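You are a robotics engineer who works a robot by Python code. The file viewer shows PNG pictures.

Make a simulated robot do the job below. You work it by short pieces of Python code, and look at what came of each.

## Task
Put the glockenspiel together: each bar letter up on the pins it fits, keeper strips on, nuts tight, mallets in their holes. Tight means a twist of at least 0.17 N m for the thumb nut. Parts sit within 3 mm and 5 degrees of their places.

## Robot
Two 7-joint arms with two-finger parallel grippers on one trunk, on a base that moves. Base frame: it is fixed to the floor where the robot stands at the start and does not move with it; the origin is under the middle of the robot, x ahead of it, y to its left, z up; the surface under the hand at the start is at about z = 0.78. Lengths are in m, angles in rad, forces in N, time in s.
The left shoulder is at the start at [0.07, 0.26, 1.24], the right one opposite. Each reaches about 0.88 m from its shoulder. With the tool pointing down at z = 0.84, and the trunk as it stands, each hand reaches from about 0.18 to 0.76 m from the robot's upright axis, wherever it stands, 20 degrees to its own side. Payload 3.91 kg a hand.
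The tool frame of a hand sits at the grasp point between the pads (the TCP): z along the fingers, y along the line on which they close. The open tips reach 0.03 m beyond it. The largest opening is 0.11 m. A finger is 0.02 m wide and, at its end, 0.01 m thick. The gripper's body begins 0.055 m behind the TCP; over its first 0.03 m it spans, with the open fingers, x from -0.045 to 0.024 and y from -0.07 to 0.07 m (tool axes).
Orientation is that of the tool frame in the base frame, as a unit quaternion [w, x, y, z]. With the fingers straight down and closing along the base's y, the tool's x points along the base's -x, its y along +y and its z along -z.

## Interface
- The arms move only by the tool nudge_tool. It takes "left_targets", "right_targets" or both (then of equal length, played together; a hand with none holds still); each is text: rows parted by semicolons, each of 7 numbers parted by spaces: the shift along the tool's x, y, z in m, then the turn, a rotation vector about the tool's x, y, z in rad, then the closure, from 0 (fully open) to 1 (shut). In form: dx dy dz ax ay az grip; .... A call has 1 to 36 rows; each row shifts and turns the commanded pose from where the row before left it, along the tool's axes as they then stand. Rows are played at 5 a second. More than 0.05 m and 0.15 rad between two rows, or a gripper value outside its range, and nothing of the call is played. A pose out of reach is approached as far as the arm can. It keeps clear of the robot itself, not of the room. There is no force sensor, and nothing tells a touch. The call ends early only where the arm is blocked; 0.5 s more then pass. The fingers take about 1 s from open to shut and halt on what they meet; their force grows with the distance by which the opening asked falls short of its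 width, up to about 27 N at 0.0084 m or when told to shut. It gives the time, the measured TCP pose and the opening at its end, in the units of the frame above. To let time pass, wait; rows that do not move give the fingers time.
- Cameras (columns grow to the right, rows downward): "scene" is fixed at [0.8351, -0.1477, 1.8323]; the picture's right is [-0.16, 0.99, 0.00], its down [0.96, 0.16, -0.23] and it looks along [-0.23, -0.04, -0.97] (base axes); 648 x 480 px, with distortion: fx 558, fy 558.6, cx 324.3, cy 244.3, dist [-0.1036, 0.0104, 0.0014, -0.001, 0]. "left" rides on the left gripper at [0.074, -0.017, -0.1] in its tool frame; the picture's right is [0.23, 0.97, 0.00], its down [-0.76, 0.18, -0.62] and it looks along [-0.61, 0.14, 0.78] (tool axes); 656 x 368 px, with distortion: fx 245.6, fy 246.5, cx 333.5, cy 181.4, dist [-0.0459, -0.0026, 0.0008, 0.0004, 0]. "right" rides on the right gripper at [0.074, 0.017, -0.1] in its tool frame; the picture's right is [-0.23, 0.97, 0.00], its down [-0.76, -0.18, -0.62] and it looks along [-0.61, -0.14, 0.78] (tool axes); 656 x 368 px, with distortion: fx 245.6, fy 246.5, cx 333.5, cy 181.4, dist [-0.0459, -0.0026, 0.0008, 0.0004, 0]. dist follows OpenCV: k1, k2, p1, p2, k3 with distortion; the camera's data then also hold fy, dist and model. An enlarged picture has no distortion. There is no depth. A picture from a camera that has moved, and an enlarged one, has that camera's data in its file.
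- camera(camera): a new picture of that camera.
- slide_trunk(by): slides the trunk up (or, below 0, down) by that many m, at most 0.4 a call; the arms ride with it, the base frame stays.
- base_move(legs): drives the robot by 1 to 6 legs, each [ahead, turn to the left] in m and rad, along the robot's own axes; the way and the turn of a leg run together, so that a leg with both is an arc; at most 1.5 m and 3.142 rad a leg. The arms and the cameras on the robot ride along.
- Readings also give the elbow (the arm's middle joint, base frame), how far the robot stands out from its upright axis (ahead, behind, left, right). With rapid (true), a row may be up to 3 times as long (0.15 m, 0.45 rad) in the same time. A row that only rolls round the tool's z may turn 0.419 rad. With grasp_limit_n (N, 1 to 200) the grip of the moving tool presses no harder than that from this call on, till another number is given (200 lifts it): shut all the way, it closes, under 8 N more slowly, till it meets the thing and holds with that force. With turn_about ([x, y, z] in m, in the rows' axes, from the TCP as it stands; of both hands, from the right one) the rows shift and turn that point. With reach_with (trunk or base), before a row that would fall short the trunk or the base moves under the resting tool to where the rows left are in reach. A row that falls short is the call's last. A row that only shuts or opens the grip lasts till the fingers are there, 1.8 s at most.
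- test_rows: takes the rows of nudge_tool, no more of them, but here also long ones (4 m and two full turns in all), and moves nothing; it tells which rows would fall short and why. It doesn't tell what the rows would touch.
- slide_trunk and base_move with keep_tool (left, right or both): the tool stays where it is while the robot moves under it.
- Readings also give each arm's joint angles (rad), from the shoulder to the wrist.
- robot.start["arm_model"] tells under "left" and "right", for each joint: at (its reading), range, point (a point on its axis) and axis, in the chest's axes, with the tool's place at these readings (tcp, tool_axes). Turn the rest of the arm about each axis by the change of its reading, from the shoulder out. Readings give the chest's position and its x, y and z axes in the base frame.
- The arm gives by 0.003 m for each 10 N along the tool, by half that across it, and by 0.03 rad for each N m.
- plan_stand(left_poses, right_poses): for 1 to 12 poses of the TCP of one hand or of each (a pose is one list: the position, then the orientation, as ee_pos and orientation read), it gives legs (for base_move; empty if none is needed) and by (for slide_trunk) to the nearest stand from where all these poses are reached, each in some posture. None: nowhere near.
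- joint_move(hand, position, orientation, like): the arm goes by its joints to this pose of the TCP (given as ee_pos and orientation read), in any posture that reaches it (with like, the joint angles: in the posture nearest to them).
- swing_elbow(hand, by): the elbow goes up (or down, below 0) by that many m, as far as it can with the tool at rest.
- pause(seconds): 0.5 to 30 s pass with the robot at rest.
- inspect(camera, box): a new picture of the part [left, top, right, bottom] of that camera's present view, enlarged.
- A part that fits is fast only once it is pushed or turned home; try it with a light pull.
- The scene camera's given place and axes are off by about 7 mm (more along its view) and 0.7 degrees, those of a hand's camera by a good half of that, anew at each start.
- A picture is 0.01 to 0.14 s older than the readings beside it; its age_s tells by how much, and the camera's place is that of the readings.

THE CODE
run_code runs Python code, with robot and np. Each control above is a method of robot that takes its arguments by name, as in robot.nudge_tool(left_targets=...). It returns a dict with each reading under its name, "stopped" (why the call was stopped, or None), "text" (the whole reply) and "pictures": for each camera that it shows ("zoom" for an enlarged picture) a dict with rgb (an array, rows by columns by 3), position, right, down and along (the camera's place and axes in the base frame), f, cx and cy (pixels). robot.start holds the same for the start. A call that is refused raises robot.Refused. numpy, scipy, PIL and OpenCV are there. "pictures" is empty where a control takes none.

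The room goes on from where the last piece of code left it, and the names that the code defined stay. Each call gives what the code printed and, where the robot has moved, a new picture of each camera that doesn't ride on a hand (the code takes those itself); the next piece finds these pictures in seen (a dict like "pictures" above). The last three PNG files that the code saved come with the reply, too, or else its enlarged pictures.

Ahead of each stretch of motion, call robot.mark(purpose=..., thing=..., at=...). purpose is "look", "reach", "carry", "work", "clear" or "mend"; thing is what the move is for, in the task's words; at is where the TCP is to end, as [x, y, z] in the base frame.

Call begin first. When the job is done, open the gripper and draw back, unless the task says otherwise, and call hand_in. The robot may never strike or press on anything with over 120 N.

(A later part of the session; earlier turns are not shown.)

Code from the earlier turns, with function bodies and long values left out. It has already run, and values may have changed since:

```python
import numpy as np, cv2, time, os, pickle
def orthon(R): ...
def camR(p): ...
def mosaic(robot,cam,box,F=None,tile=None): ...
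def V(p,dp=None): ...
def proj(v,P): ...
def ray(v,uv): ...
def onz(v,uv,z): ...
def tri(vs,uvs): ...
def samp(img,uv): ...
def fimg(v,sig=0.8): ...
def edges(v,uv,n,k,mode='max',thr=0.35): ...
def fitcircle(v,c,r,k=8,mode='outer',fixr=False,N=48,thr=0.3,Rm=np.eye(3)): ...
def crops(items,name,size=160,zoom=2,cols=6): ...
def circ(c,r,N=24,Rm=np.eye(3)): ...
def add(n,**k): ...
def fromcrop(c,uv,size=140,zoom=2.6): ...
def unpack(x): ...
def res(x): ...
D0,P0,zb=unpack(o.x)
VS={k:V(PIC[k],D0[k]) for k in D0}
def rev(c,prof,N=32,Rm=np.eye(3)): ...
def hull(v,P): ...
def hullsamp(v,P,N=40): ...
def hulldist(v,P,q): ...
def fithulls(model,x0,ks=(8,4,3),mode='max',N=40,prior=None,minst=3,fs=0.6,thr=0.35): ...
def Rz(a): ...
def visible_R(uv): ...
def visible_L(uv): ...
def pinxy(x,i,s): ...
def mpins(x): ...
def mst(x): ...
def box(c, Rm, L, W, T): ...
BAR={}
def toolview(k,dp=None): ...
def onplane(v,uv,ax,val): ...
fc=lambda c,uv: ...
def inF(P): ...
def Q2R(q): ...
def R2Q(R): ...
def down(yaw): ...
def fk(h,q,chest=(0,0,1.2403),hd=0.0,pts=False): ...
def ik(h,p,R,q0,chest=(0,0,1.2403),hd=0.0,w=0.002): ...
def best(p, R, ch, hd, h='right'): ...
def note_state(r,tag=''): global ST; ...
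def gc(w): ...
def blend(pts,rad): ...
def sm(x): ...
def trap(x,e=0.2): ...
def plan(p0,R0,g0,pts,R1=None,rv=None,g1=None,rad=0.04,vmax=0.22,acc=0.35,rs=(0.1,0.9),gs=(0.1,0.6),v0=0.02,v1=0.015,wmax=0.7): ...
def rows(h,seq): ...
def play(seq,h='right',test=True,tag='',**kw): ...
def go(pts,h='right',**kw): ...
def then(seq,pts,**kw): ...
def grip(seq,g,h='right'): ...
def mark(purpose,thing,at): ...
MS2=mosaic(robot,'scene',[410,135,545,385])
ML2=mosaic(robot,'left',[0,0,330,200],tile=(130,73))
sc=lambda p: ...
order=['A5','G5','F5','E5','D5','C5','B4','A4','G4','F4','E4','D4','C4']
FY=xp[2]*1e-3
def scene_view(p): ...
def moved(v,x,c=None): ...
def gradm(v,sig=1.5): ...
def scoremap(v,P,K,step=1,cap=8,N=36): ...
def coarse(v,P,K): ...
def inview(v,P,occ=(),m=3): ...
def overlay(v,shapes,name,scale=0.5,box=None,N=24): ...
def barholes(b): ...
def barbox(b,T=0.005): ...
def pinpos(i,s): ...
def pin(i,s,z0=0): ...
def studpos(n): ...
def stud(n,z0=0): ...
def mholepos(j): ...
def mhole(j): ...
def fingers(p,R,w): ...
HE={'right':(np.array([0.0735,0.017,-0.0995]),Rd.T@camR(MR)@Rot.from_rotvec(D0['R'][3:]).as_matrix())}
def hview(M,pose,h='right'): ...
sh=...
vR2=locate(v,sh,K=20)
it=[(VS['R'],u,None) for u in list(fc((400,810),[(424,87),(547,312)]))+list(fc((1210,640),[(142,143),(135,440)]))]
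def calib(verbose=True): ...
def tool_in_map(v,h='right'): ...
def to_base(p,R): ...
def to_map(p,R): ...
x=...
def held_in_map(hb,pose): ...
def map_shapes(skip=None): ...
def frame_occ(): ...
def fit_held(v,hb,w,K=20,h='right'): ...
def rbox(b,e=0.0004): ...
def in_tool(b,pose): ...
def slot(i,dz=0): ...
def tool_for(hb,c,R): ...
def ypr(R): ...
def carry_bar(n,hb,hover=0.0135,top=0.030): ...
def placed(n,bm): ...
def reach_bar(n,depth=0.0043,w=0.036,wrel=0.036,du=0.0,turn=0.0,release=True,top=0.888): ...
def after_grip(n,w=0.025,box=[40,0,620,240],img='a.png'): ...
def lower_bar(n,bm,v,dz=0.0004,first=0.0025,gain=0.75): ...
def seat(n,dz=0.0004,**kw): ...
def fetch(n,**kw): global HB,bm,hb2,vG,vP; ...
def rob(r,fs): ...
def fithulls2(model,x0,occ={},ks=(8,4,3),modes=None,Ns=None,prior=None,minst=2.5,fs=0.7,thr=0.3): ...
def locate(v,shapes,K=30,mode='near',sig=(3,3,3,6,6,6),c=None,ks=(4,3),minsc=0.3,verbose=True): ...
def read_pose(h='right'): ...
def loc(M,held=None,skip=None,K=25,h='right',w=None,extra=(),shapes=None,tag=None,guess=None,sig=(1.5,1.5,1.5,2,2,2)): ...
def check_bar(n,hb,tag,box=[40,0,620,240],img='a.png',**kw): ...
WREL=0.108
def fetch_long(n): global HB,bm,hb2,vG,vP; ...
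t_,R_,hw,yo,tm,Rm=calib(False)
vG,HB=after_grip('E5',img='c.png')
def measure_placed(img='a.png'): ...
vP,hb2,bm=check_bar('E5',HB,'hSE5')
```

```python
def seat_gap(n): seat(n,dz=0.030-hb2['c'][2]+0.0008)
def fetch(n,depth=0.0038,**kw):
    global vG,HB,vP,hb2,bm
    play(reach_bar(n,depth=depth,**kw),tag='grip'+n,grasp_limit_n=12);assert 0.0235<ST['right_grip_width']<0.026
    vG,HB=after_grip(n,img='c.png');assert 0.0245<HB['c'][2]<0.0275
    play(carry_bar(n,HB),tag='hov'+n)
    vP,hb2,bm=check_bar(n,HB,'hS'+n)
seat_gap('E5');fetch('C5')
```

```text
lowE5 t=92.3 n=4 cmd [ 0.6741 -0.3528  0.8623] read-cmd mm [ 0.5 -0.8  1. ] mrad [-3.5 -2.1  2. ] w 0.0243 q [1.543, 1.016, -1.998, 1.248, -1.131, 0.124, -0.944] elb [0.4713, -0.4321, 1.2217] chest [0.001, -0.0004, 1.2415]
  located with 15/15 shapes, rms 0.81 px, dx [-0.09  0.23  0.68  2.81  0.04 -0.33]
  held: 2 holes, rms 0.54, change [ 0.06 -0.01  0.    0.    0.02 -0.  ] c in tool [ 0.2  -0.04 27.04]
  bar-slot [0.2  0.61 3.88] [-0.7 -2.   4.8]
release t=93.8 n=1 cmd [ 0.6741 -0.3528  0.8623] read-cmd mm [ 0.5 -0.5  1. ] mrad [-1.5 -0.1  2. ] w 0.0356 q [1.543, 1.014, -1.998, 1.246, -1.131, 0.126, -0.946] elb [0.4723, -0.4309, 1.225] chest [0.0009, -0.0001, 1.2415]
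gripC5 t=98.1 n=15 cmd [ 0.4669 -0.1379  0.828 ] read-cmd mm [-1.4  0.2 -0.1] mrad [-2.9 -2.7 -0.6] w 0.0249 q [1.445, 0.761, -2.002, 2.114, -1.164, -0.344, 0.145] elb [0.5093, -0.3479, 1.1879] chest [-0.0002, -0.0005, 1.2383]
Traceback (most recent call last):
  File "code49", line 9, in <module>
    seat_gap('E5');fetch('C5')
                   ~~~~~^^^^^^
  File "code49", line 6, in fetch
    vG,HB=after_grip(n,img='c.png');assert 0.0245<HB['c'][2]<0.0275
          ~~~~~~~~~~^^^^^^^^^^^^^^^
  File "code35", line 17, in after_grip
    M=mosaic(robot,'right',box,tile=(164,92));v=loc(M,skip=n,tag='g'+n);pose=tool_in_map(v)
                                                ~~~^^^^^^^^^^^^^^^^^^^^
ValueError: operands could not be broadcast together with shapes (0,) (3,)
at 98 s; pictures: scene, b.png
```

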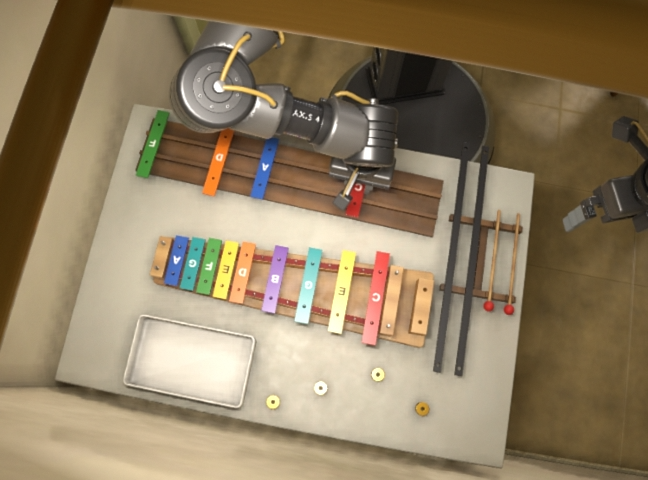

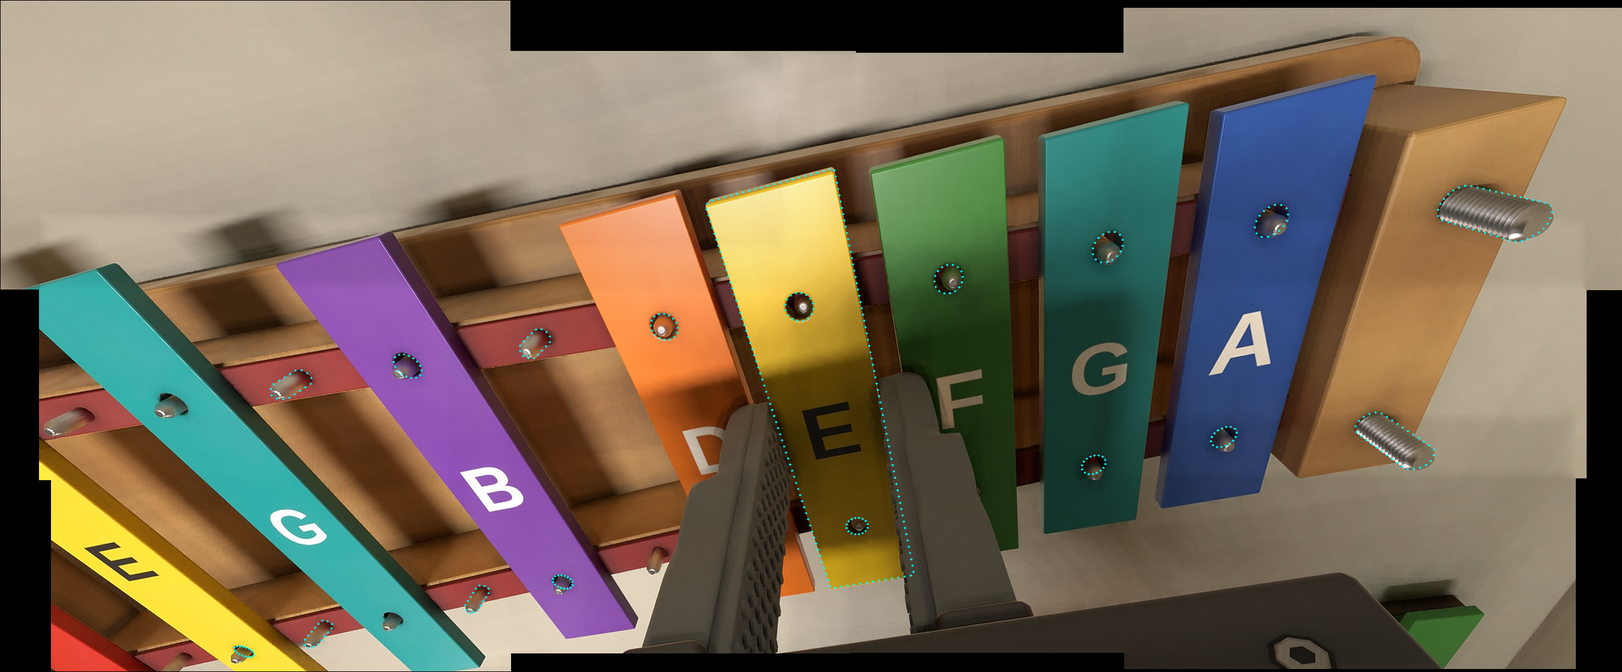

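```python
def after_grip(n,w=0.025,box=[40,0,620,240],img='a.png'):
    M=mosaic(robot,'right',box,tile=(164,92));pose=to_map(*read_pose());v=hview(M,pose)
    nsh=sum(inview(v,P,fingers(*pose,w),m=8) for P in map_shapes(n))
    if nsh>=2: v=loc(M,skip=n,tag='g'+n);sig=(2,1,0.01,0.2,0.2,8)
    else: v['used']=[];sig=(2,1,0.25,0.2,0.2,8)
    pose=tool_in_map(v);print('  tool-bar',((pose[0]-BAR[n]['c'])*1e3).round(2))
    hb,bm=fit_held(v,in_tool(BAR[n],pose),w,sig=sig);overlay(v,v['used']+barholes(bm)+[rbox(bm)],img,0.45);return v,hb
vG,HB=after_grip('C5',img='c.png');assert 0.0245<HB['c'][2]<0.0275
play(carry_bar('C5',HB),tag='hovC5')
vP,hb2,bm=check_bar('C5',HB,'hSC5')
```

```text
tool-bar [ 0.  -0.  26.2]
  held: 2 holes, rms 1.18, change [ 0.05 -0.17 -0.41  0.   -0.01  1.11] c in tool [-0.02  0.09 26.61]
hovC5 t=101.2 n=13 cmd [ 0.6752 -0.2909  0.8722] read-cmd mm [-1.9 -0.2 -0.4] mrad [-0.   0.1 -0.3] w 0.0249 q [1.597, 0.927, -2.039, 1.337, -1.138, 0.11, -0.766] elb [0.4881, -0.4019, 1.2348] chest [0.0001, -0.0012, 1.2398]
  located with 14/16 shapes, rms 0.64 px, dx [-0.85  0.12  1.37 -0.65 -2.26 -0.54]
  held: 2 holes, rms 0.88, change [ 0.06  0.01 -0.   -0.   -0.01 -0.26] c in tool [ 0.03  0.08 26.61]
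  bar-slot [-0.73  0.1  14.87] [-0.6 -2.2 -1.1]
at 101 s; pictures: scene, c.png, a.png
```

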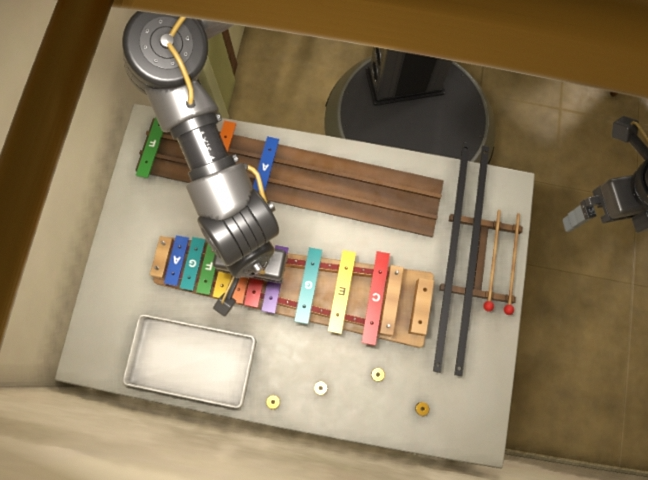

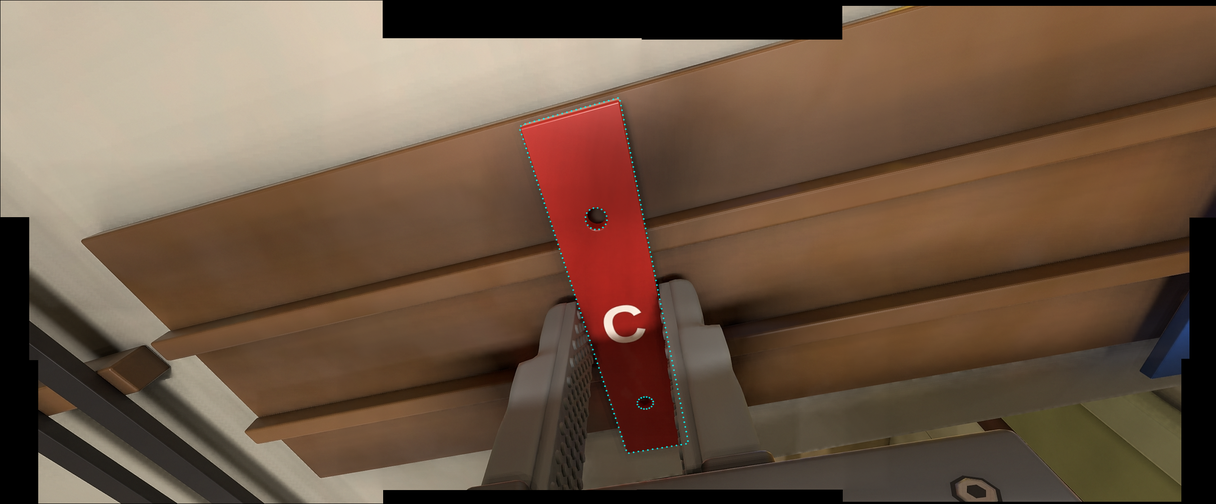

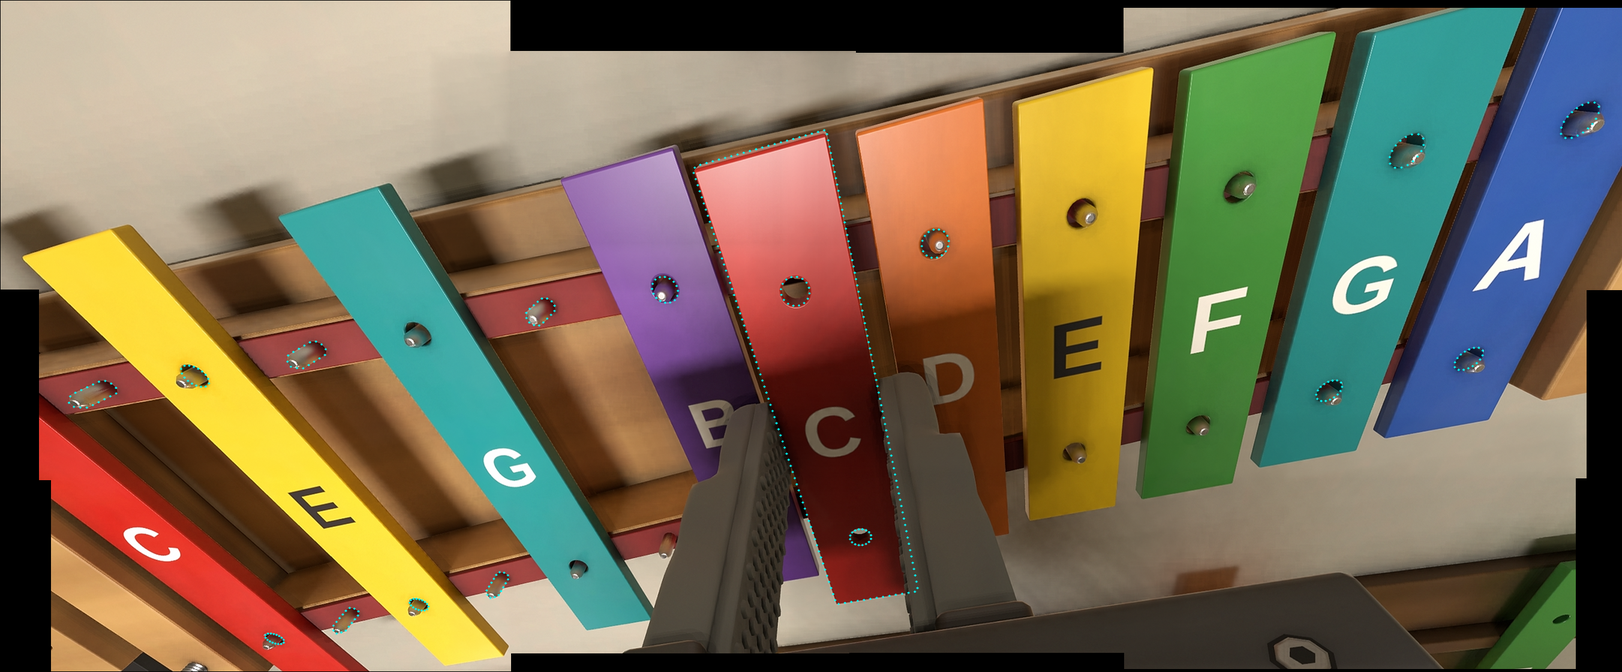

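```python
seat_gap('C5');fetch('A4')
```

```text
lowC5 t=102.4 n=4 cmd [ 0.6757 -0.291   0.8615] read-cmd mm [0.6 0.6 1. ] mrad [-0.   0.1 -1.1] w 0.0249 q [1.573, 0.918, -2.039, 1.316, -1.117, 0.108, -0.773] elb [0.4893, -0.4002, 1.2273] chest [0.0003, -0.0012, 1.2398]
  located with 11/13 shapes, rms 0.60 px, dx [ 0.03  0.39  1.61 -0.12 -2.66 -1.28]
  held: 2 holes, rms 1.04, change [ 0.03 -0.06 -0.    0.    0.   -2.22] c in tool [ 0.07  0.14 26.61]
  bar-slot [0.73 0.27 4.44] [-0.1 -2.6 -4. ]
release t=102.9 n=1 cmd [ 0.6757 -0.291   0.8615] read-cmd mm [-0.9  0.1  1.1] mrad [-0.   0.1 -1.1] w 0.0357 q [1.573, 0.92, -2.039, 1.319, -1.115, 0.108, -0.773] elb [0.491, -0.399, 1.2267] chest [-0.0, -0.0011, 1.2398]
gripA4 t=107.2 n=14 cmd [ 0.4555 -0.3253  0.8278] read-cmd mm [-1.4  0.  -0.1] mrad [-2.9 -0.7 -0.6] w 0.0247 q [1.445, 1.321, -2.068, 2.126, -1.04, -0.342, -0.436] elb [0.3904, -0.5191, 1.2133] chest [0.0001, -0.0002, 1.2428]
  located with 2/2 shapes, rms 0.55 px, dx [-0.99  0.3   0.66 -0.15 -0.25 -0.66]
  tool-bar [-0.99  0.3  26.86]
  held: 2 holes, rms 0.50, change [-0.88  0.19  0.   -0.    0.01 -4.44] c in tool [ 0.1  -0.04 26.86]
hovA4 t=110.2 n=13 cmd [ 0.6762 -0.2291  0.8725] read-cmd mm [-0.6  0.6 -0.8] mrad [-1.9 -1.6  0.8] w 0.0247 q [1.569, 0.819, -1.993, 1.349, -1.155, 0.084, -0.658] elb [0.5071, -0.3653, 1.233] chest [-0.0005, 0.0003, 1.2429]
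  located with 12/13 shapes, rms 0.73 px, dx [-1.01  1.04  0.86  2.45 -2.72  1.03]
  held: 2 holes, rms 0.74, change [-0.03 -0.02  0.   -0.    0.01  0.46] c in tool [ 0.06 -0.02 26.86]
  bar-slot [-0.95  1.03 14.36] [ 0.7 -4.3  2.3]
at 110 s; pictures: scene, b.png, c.png, a.png
```

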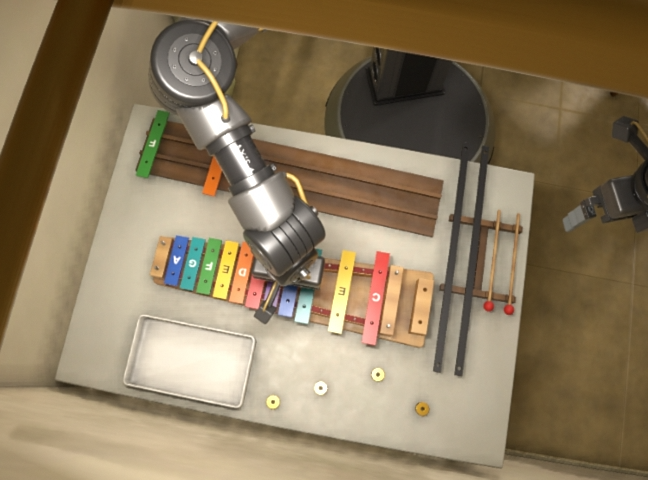

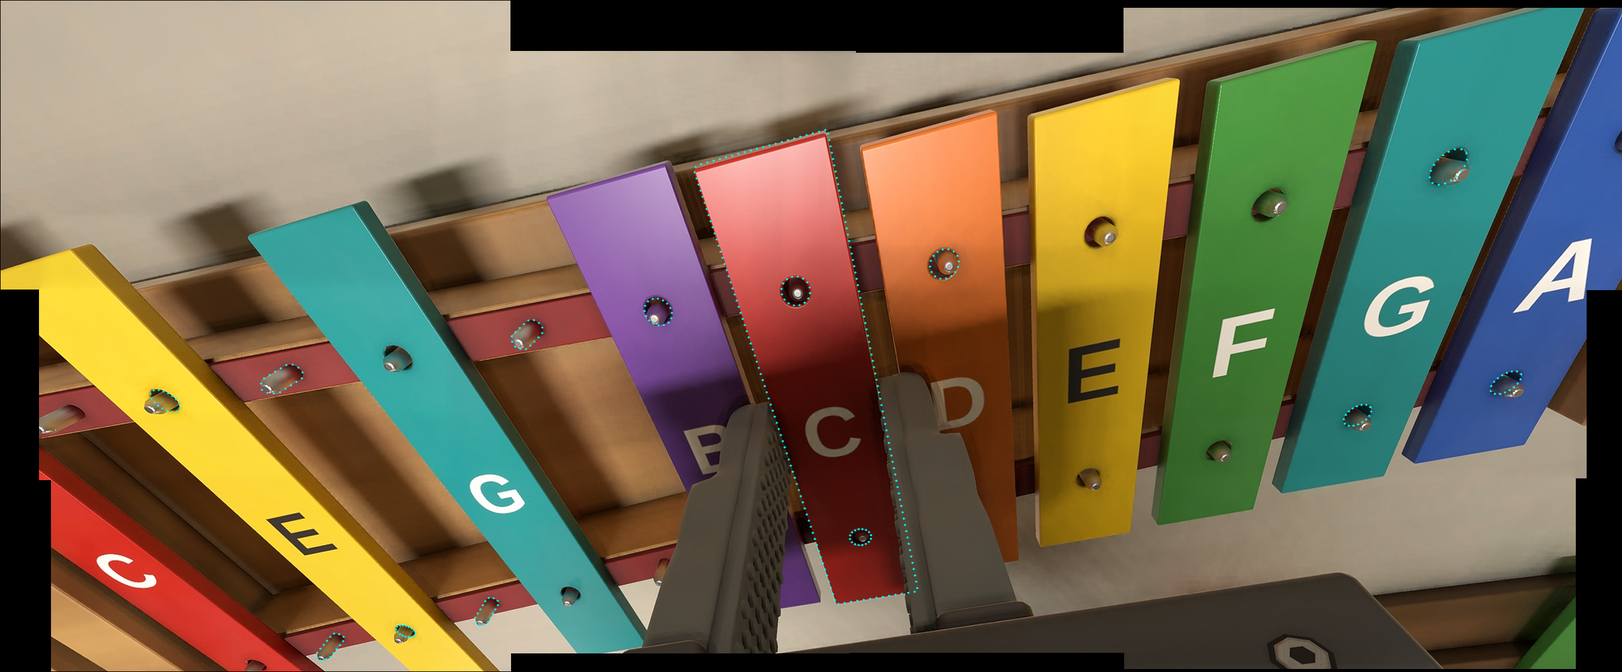

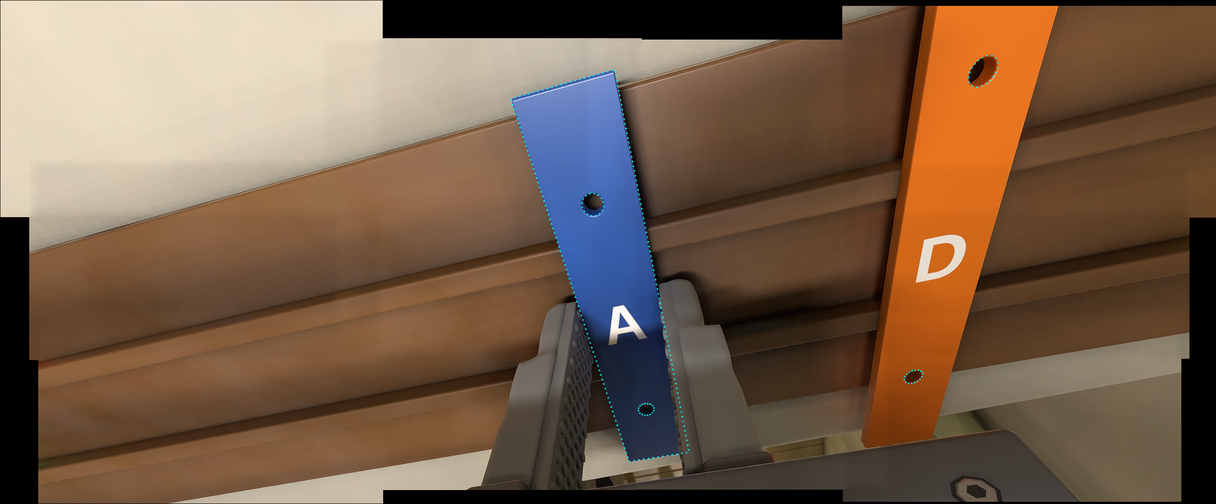

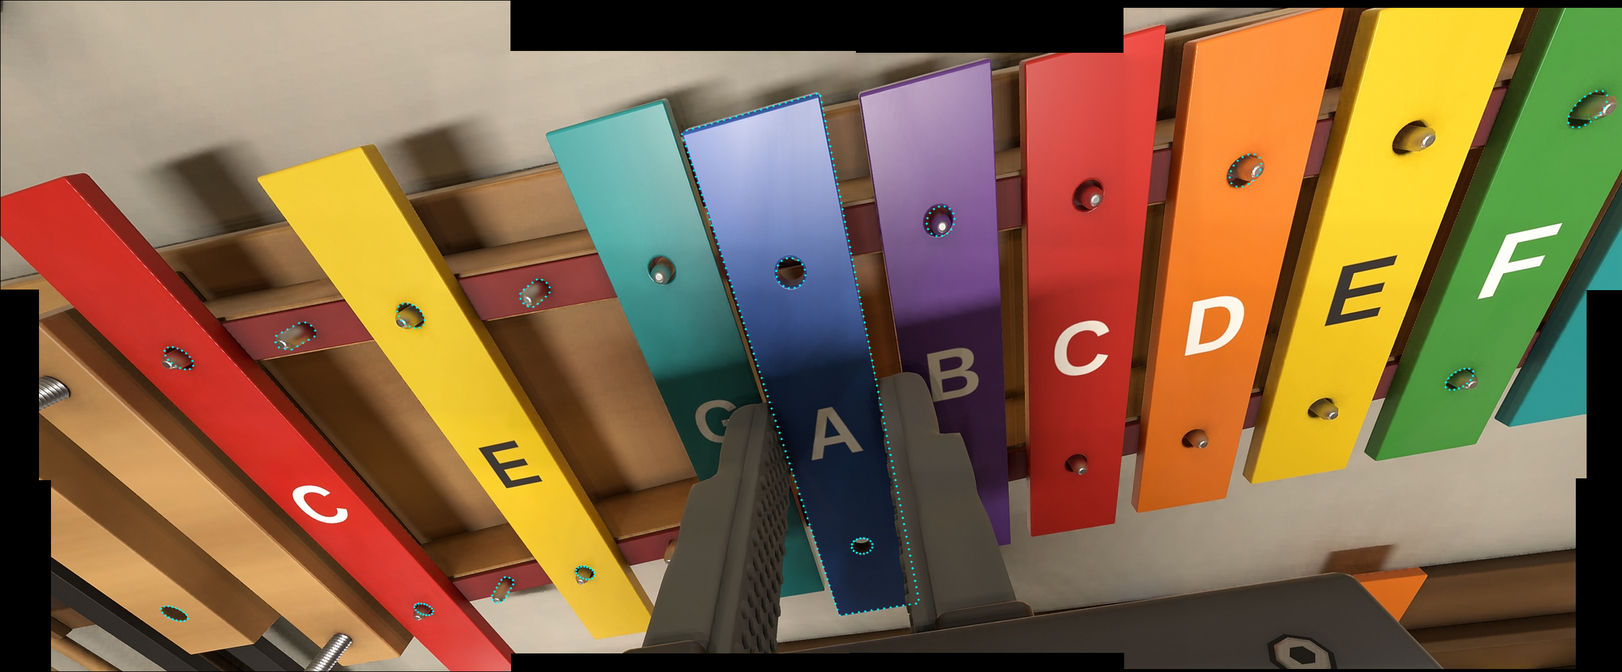

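```python
seat_gap('A4')
play(reach_bar('F4',depth=0.0041),tag='gripF4',grasp_limit_n=12);assert 0.0235<ST['right_grip_width']<0.026
vG,HB=after_grip('F4',img='c.png');assert 0.0245<HB['c'][2]<0.0275
vs=measure_placed('d.png');print()
play(carry_bar('F4',HB),tag='hovF4')
vP,hb2,bm=check_bar('F4',HB,'hSF4')
```

```text
lowA4 t=111.4 n=4 cmd [ 0.6769 -0.2299  0.8621] read-cmd mm [-1.4  0.1 -0.6] mrad [-1.9 -1.6  2.6] w 0.0247 q [1.548, 0.81, -1.997, 1.326, -1.136, 0.082, -0.668] elb [0.5054, -0.3637, 1.2253] chest [-0.0004, 0.0005, 1.2429]
  located with 11/12 shapes, rms 0.68 px, dx [-0.42  1.07  1.47  0.45 -2.45  1.89]
  held: 2 holes, rms 0.83, change [ 0.01 -0.01  0.    0.    0.02 -0.5 ] c in tool [ 0.07 -0.01 26.86]
  bar-slot [0.35 0.23 4.55] [-1.3 -4.1  2.7]
release t=112.3 n=1 cmd [ 0.6769 -0.2299  0.8621] read-cmd mm [-1.6 -0.2 -0.6] mrad [ 0.1 -1.7  2.6] w 0.0357 q [1.585, 0.806, -2.053, 1.344, -1.11, 0.106, -0.648] elb [0.5109, -0.3624, 1.226] chest [-0.0003, 0.0004, 1.2378]
gripF4 t=117.0 n=17 cmd [ 0.441  -0.5598  0.8273] read-cmd mm [-0.5 -1.3  0.3] mrad [ 5.1 -2.9  5.4] w 0.0249 q [1.676, 1.761, -2.227, 1.655, -1.014, -0.059, -1.281] elb [0.2414, -0.5902, 1.217] chest [0.0004, -0.0004, 1.2418]
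  located with 2/2 shapes, rms 0.49 px, dx [-0.87  0.24  0.83  0.3   0.42 -0.08]
  tool-bar [-0.87  0.24 26.73]
  held: 1 holes, rms 0.50, change [-0.13  0.36 -0.   -0.   -0.02  2.8 ] c in tool [ 0.7  -0.02 26.74]
A5 [ 0.22 -0.67  1.65] 0.43 | G5 [ 0.46 -0.63 -0.27] 0.25 | F5 [-0.68 -0.33  3.65] 0.4 | E5 [-0.02  0.5  -1.4 ] 0.23 | D5 [-0.63  0.55  1.46] 0.29 | C5 [-0.1   0.37 -2.15] 0.49 | B4 [ 0.05  0.46 -2.47] 0.54 | A4 [ 0.29 -0.2   4.71] 0.39 | G4 [ 0.25 -0.65  5.39] 1.21 | E4 [ 0.11 -0.4   1.21] 0.44 | C4 [-0.03  0.16  6.6 ] 0.5 | 
hovF4 t=121.0 n=17 cmd [ 0.6767 -0.1673  0.8724] read-cmd mm [-0.5  0.6  0.2] mrad [ 1.7 -0.5 -4.5] w 0.0248 q [1.559, 0.705, -1.958, 1.328, -1.175, 0.084, -0.559] elb [0.5215, -0.3239, 1.2244] chest [0.0004, -0.0006, 1.2405]
  located with 15/15 shapes, rms 0.64 px, dx [-0.74  0.22  1.2  -0.82 -0.48  0.28]
  held: 2 holes, rms 0.69, change [ 0.27 -0.02 -0.    0.    0.01  0.21] c in tool [ 0.97 -0.01 26.74]
  bar-slot [-0.45  0.21 14.7 ] [ 0.9 -1.  -4. ]
at 121 s; pictures: scene, c.png, d.png, a.png
```

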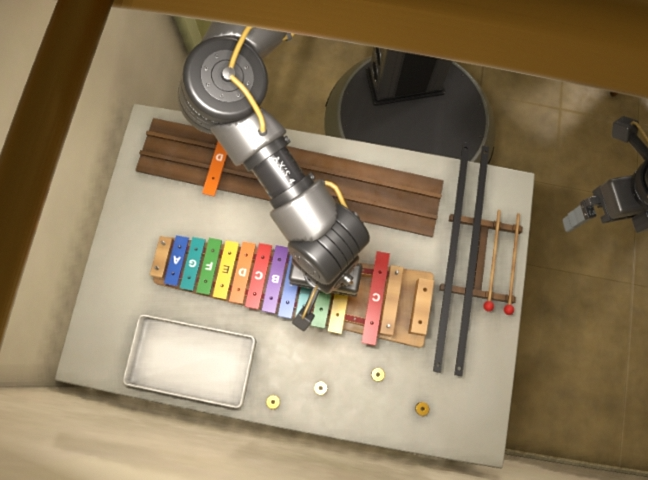

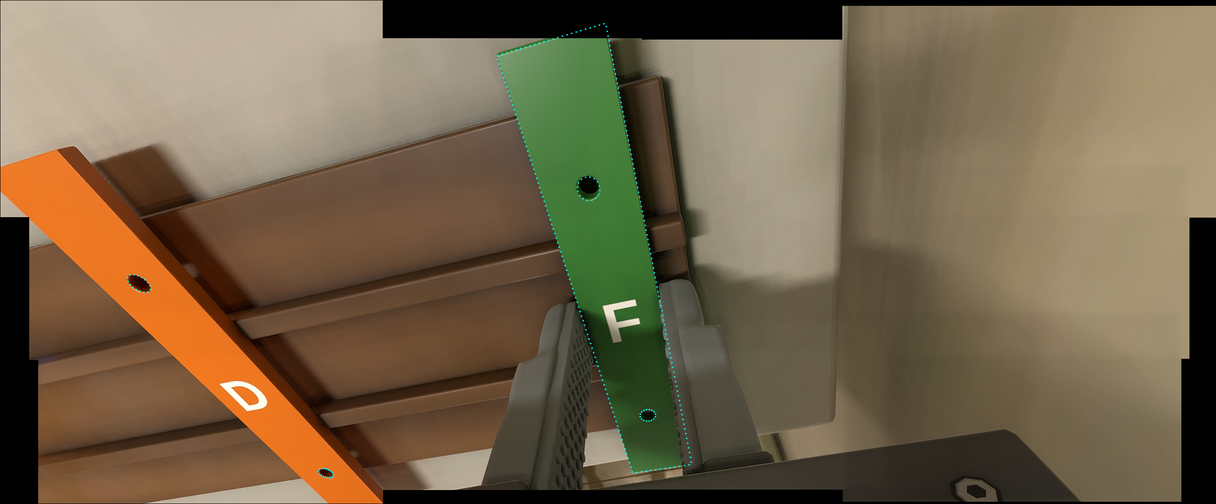

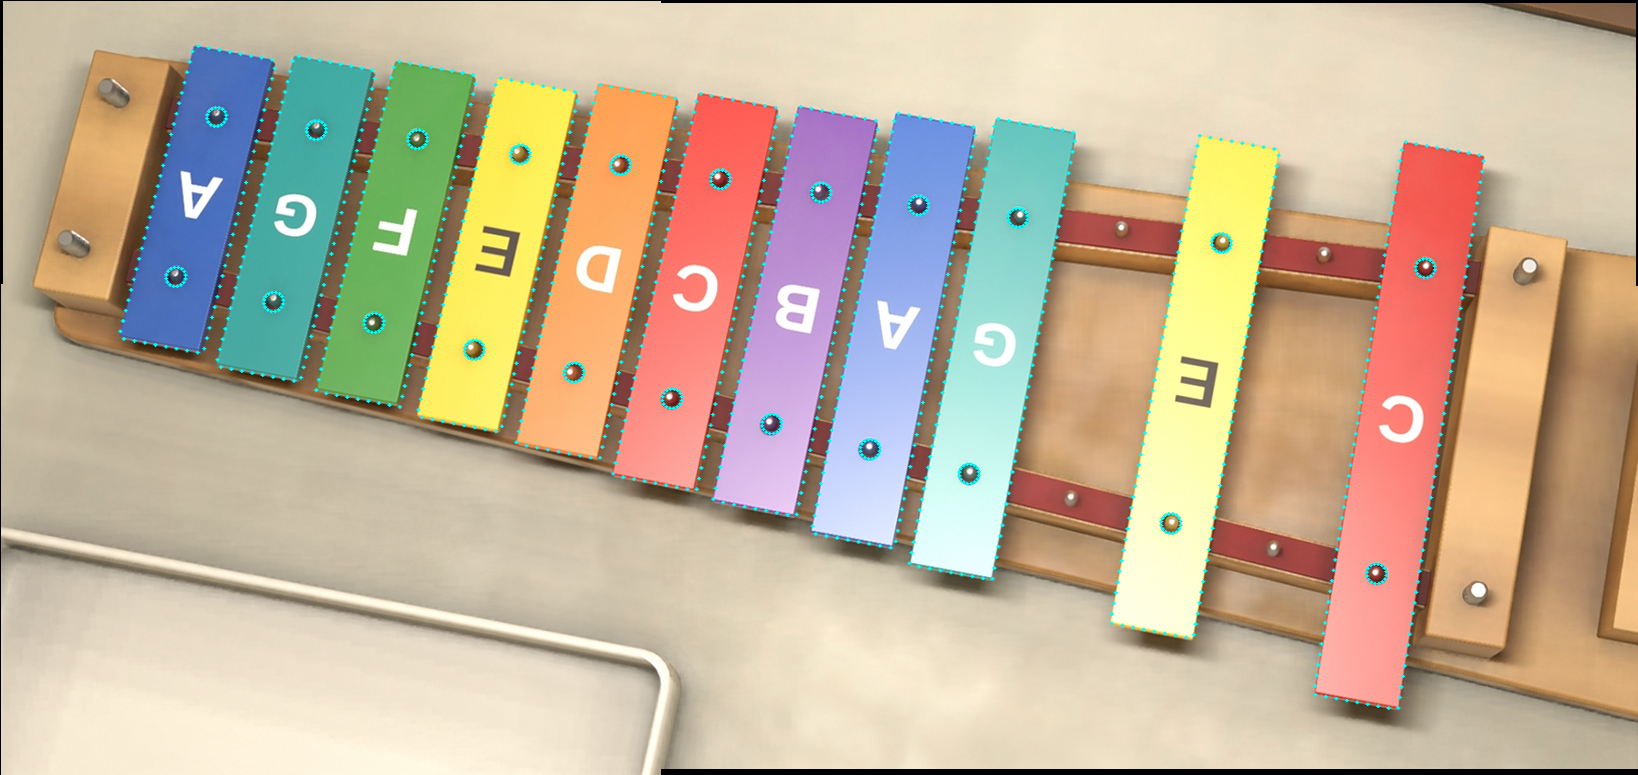

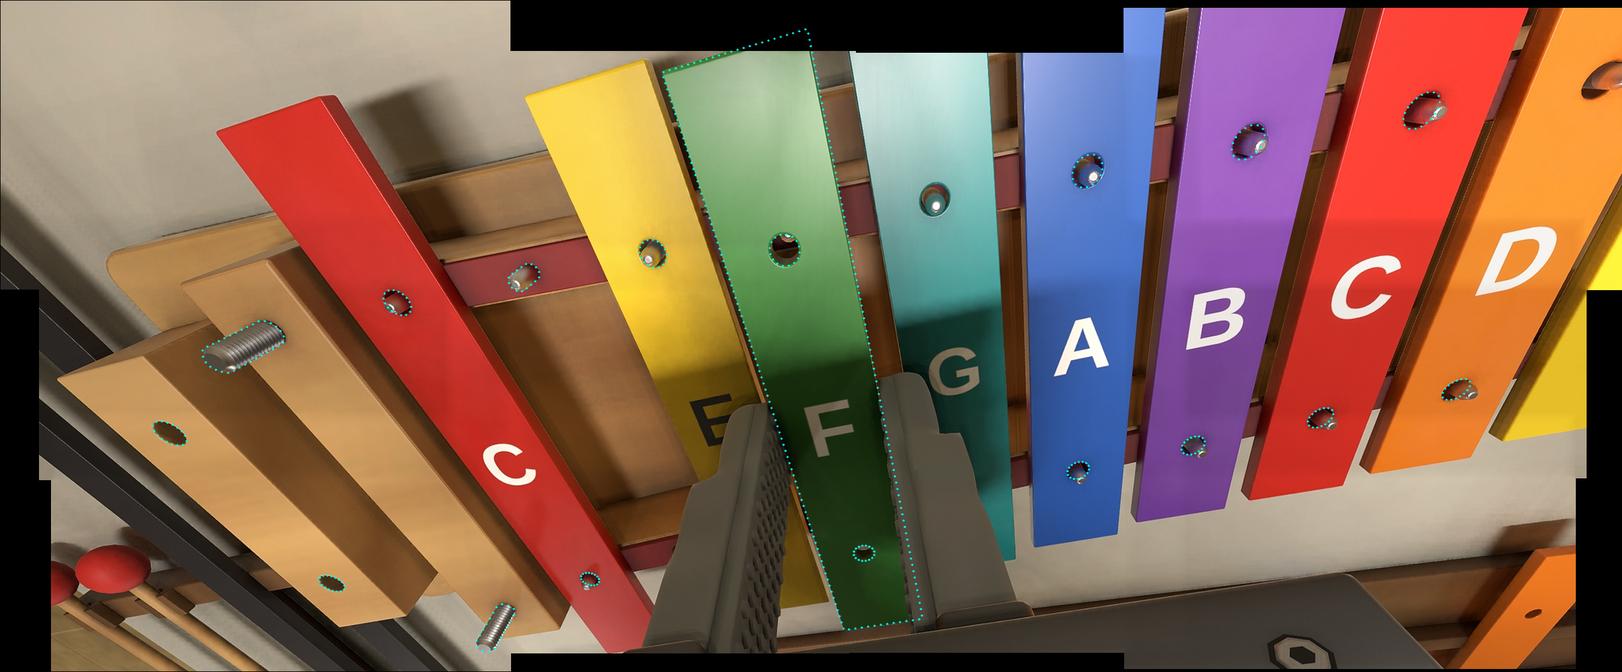

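```python
def seat_gap(n): seat(n,dz=0.030-hb2['c'][2]+0.0019)
seat_gap('F4');fetch('D4',depth=0.0038)
```

```text
lowF4 t=122.0 n=4 cmd [ 0.677  -0.1675  0.8629] read-cmd mm [-1.3 -0.3 -0.5] mrad [1.7 1.4 0.5] w 0.0248 q [1.541, 0.698, -1.962, 1.312, -1.159, 0.08, -0.572] elb [0.5202, -0.3213, 1.2193] chest [0.0005, -0.0007, 1.2405]
  located with 14/14 shapes, rms 0.75 px, dx [-1.06  0.63  1.65 -0.61 -1.43  1.41]
  held: 2 holes, rms 0.81, change [ 0.07 -0.01  0.    0.    0.02  0.1 ] c in tool [ 1.03  0.01 26.74]
  bar-slot [-0.4   0.45  5.61] [1.1 0.  5.2]
release t=122.8 n=1 cmd [ 0.677  -0.1675  0.8629] read-cmd mm [-1.  -0.3 -0.9] mrad [1.7 1.4 0.5] w 0.0358 q [1.539, 0.696, -1.962, 1.309, -1.159, 0.082, -0.574] elb [0.521, -0.321, 1.22] chest [0.0003, -0.0005, 1.2405]
gripD4 t=127.3 n=16 cmd [ 0.4496 -0.4192  0.8277] read-cmd mm [-0.9  0.6 -0.8] mrad [3.2 1.1 3.4] w 0.0246 q [1.454, 1.555, -2.066, 2.004, -1.002, -0.244, -0.784] elb [0.3154, -0.5652, 1.2225] chest [0.0009, -0.0009, 1.2408]
  tool-bar [ 0.   0.  26.2]
  held: 2 holes, rms 0.63, change [ 1.18  0.14 -0.11 -0.    0.01  1.94] c in tool [ 1.21 -0.06 26.31]
hovD4 t=131.0 n=16 cmd [ 0.6774 -0.1053  0.872 ] read-cmd mm [-0.1 -0.3  1.8] mrad [-2.  -2.  -1.5] w 0.0246 q [1.567, 0.562, -1.976, 1.267, -1.178, 0.113, -0.473] elb [0.5315, -0.2705, 1.224] chest [0.001, -0.0005, 1.2386]
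  located with 8/8 shapes, rms 0.62 px, dx [-0.72  0.36  2.09 -0.21  0.17 -1.4 ]
  held: 2 holes, rms 0.54, change [-0.01 -0.04 -0.   -0.   -0.    0.81] c in tool [ 1.2  -0.02 26.31]
  bar-slot [-0.69  0.25 15.6 ] [-2.1 -1.9 -2. ]
at 131 s; pictures: scene, b.png, c.png, a.png
```

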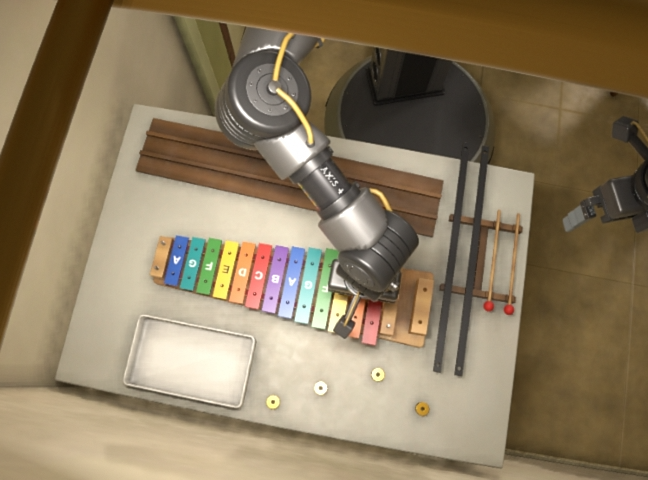

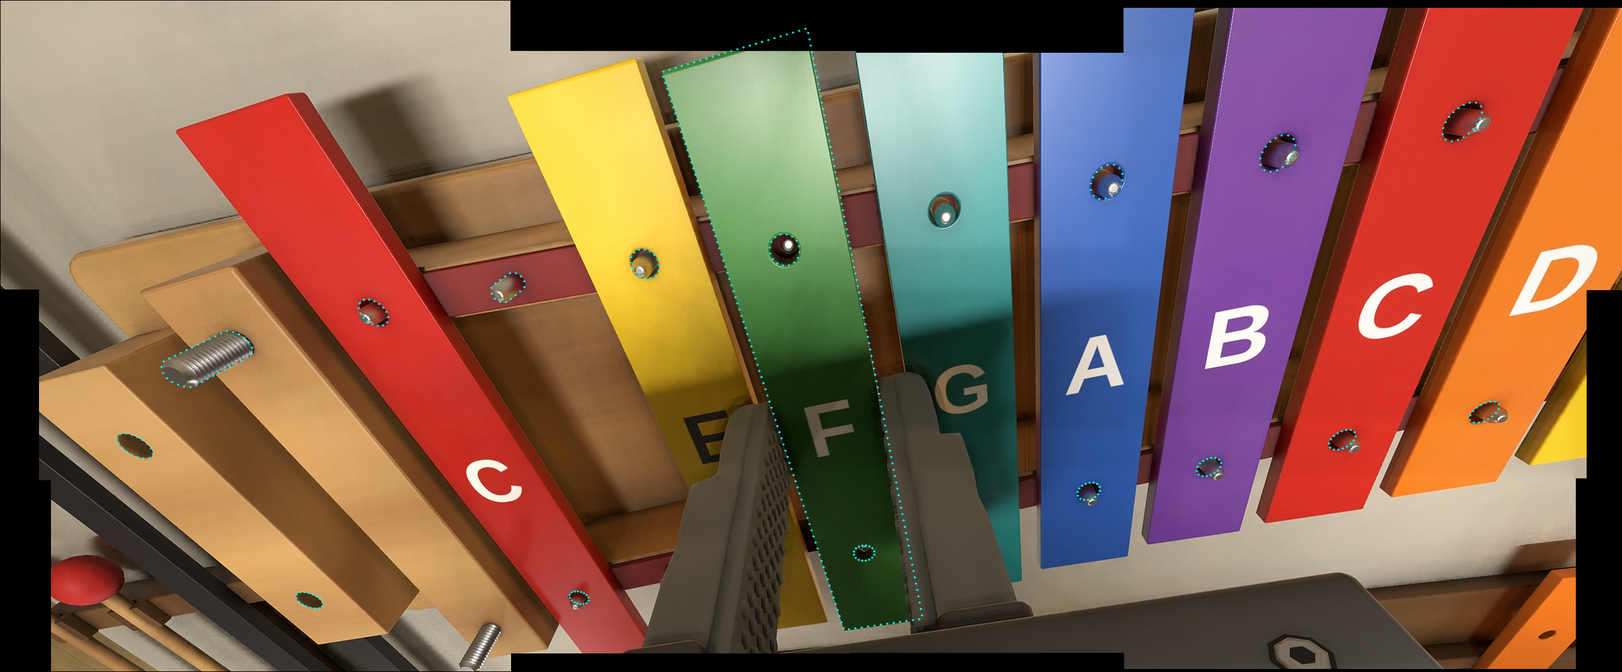

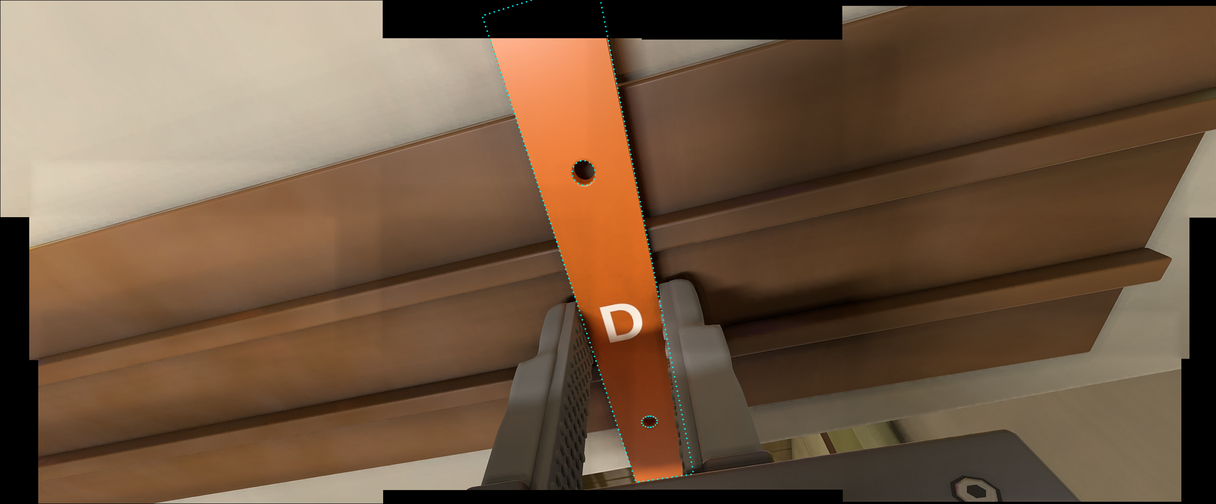

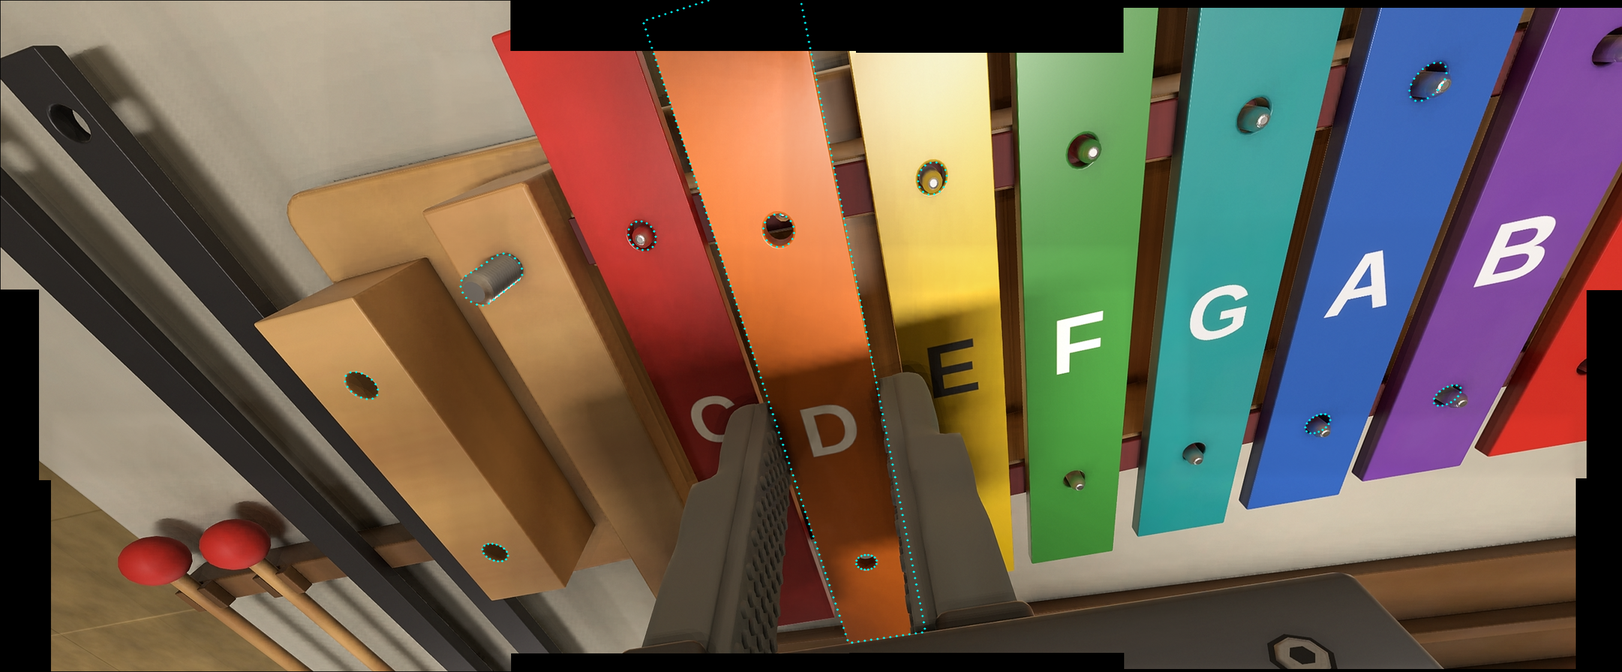

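```python
seat_gap('D4')
vS2=scene_view(MS2)
# left camera's second view, located on the frame
vL2=V(ML2,D0['L']);vL2['t']=sc(vL2['t'])
sh=[P for P in [pin(i,s_) for i in range(8,13) for s_ in(-1,1)]+[stud('Ln'),stud('Lf'),mhole(0),mhole(1)] if inview(vL2,P)]
vL2=locate(vL2,sh,K=20)
SH={}
for j,us in enumerate([[(308,84),(155,1260)],[(416,102),(273,1282)]]):
    for e_,u in zip('nf',us):
        c,r_,e=fitcircle(vS2,onz(vS2,np.array(u)/0.9,0.8043),0.004,k=5,mode='outer');SH[j,e_]=c;print(j,e_,c,r_,e)
    print('span',np.linalg.norm(SH[j,'n']-SH[j,'f']))
print('stud span',np.linalg.norm(studpos('Ln')-studpos('Rn')))
def ms(x,j):
    a,b=SH[j,'n'],SH[j,'f'];d=b-a;R=Rz(np.arctan2(d[1],d[0]));c=(a+b)/2
    c=np.r_[c[:2],x[3]*1e-3]+R@[x[4]*1e-3,x[5]*1e-3,0];return box(c,R,x[0]*1e-3,x[1]*1e-3,x[2]*1e-3)
for j in(0,1):
    mod=lambda x:[(v,ms(x,j)) for v in(vS2,vR2,VS['R'],VS['L'],vL2)]
    x,e,Q=fithulls2(mod,[456,14,6,804.3,0,0],ks=(8,5,3),modes=['max']*5,Ns=[300]*5,minst=6);print(j,x.round(2),e)
it=[(v,proj(v,SH[0,'f']),np.r_[hullsamp(v,ms(x,0),700)[0],proj(v,circ(SH[0,'f'],0.004))]) for v in(vS2,vR2,VS['R'],VS['L'],vL2,vP)]
crops(it,'a.png',size=200,zoom=2.5,cols=3)
```

```text
lowD4 t=132.4 n=4 cmd [ 0.6779 -0.1055  0.862 ] read-cmd mm [-0.4  0.8  0.8] mrad [-1.9  2.   3.1] w 0.0246 q [1.546, 0.555, -1.979, 1.251, -1.161, 0.108, -0.483] elb [0.5319, -0.2673, 1.2196] chest [0.0011, -0.0002, 1.2386]
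  located with 8/8 shapes, rms 0.75 px, dx [-1.16  0.81  1.03 -0.52 -2.08 -0.96]
  held: 2 holes, rms 0.60, change [ 0.01  0.01 -0.   -0.    0.   -0.5 ] c in tool [ 1.21 -0.03 26.31]
  bar-slot [-0.66  0.5   4.53] [-2.4 -0.1  3.9]
Traceback (most recent call last):
  File "code54", line 2, in <module>
    seat_gap('D4')
    ~~~~~~~~^^^^^^
  File "code53", line 2, in seat_gap
    def seat_gap(n): seat(n,dz=0.030-hb2['c'][2]+0.0019)
                     ~~~~^^^^^^^^^^^^^^^^^^^^^^^^^^^^^^^
  File "code38", line 15, in seat
    assert abs(e[2])<1.0 and np.linalg.norm(e[:2])<1.4 and np.linalg.norm(h2['c']-hb2['c'])<0.0006,e
           ^^^^^^^^^^^^^^^^^^^^^^^^^^^^^^^^^^^^^^^^^^^^^^^^^^^^^^^^^^^^^^^^^^^^^^^^^^^^^^^^^^^^^^^
AssertionError: [-0.6642  0.5023 -1.0625]
at 132 s; pictures: scene, b.png
```

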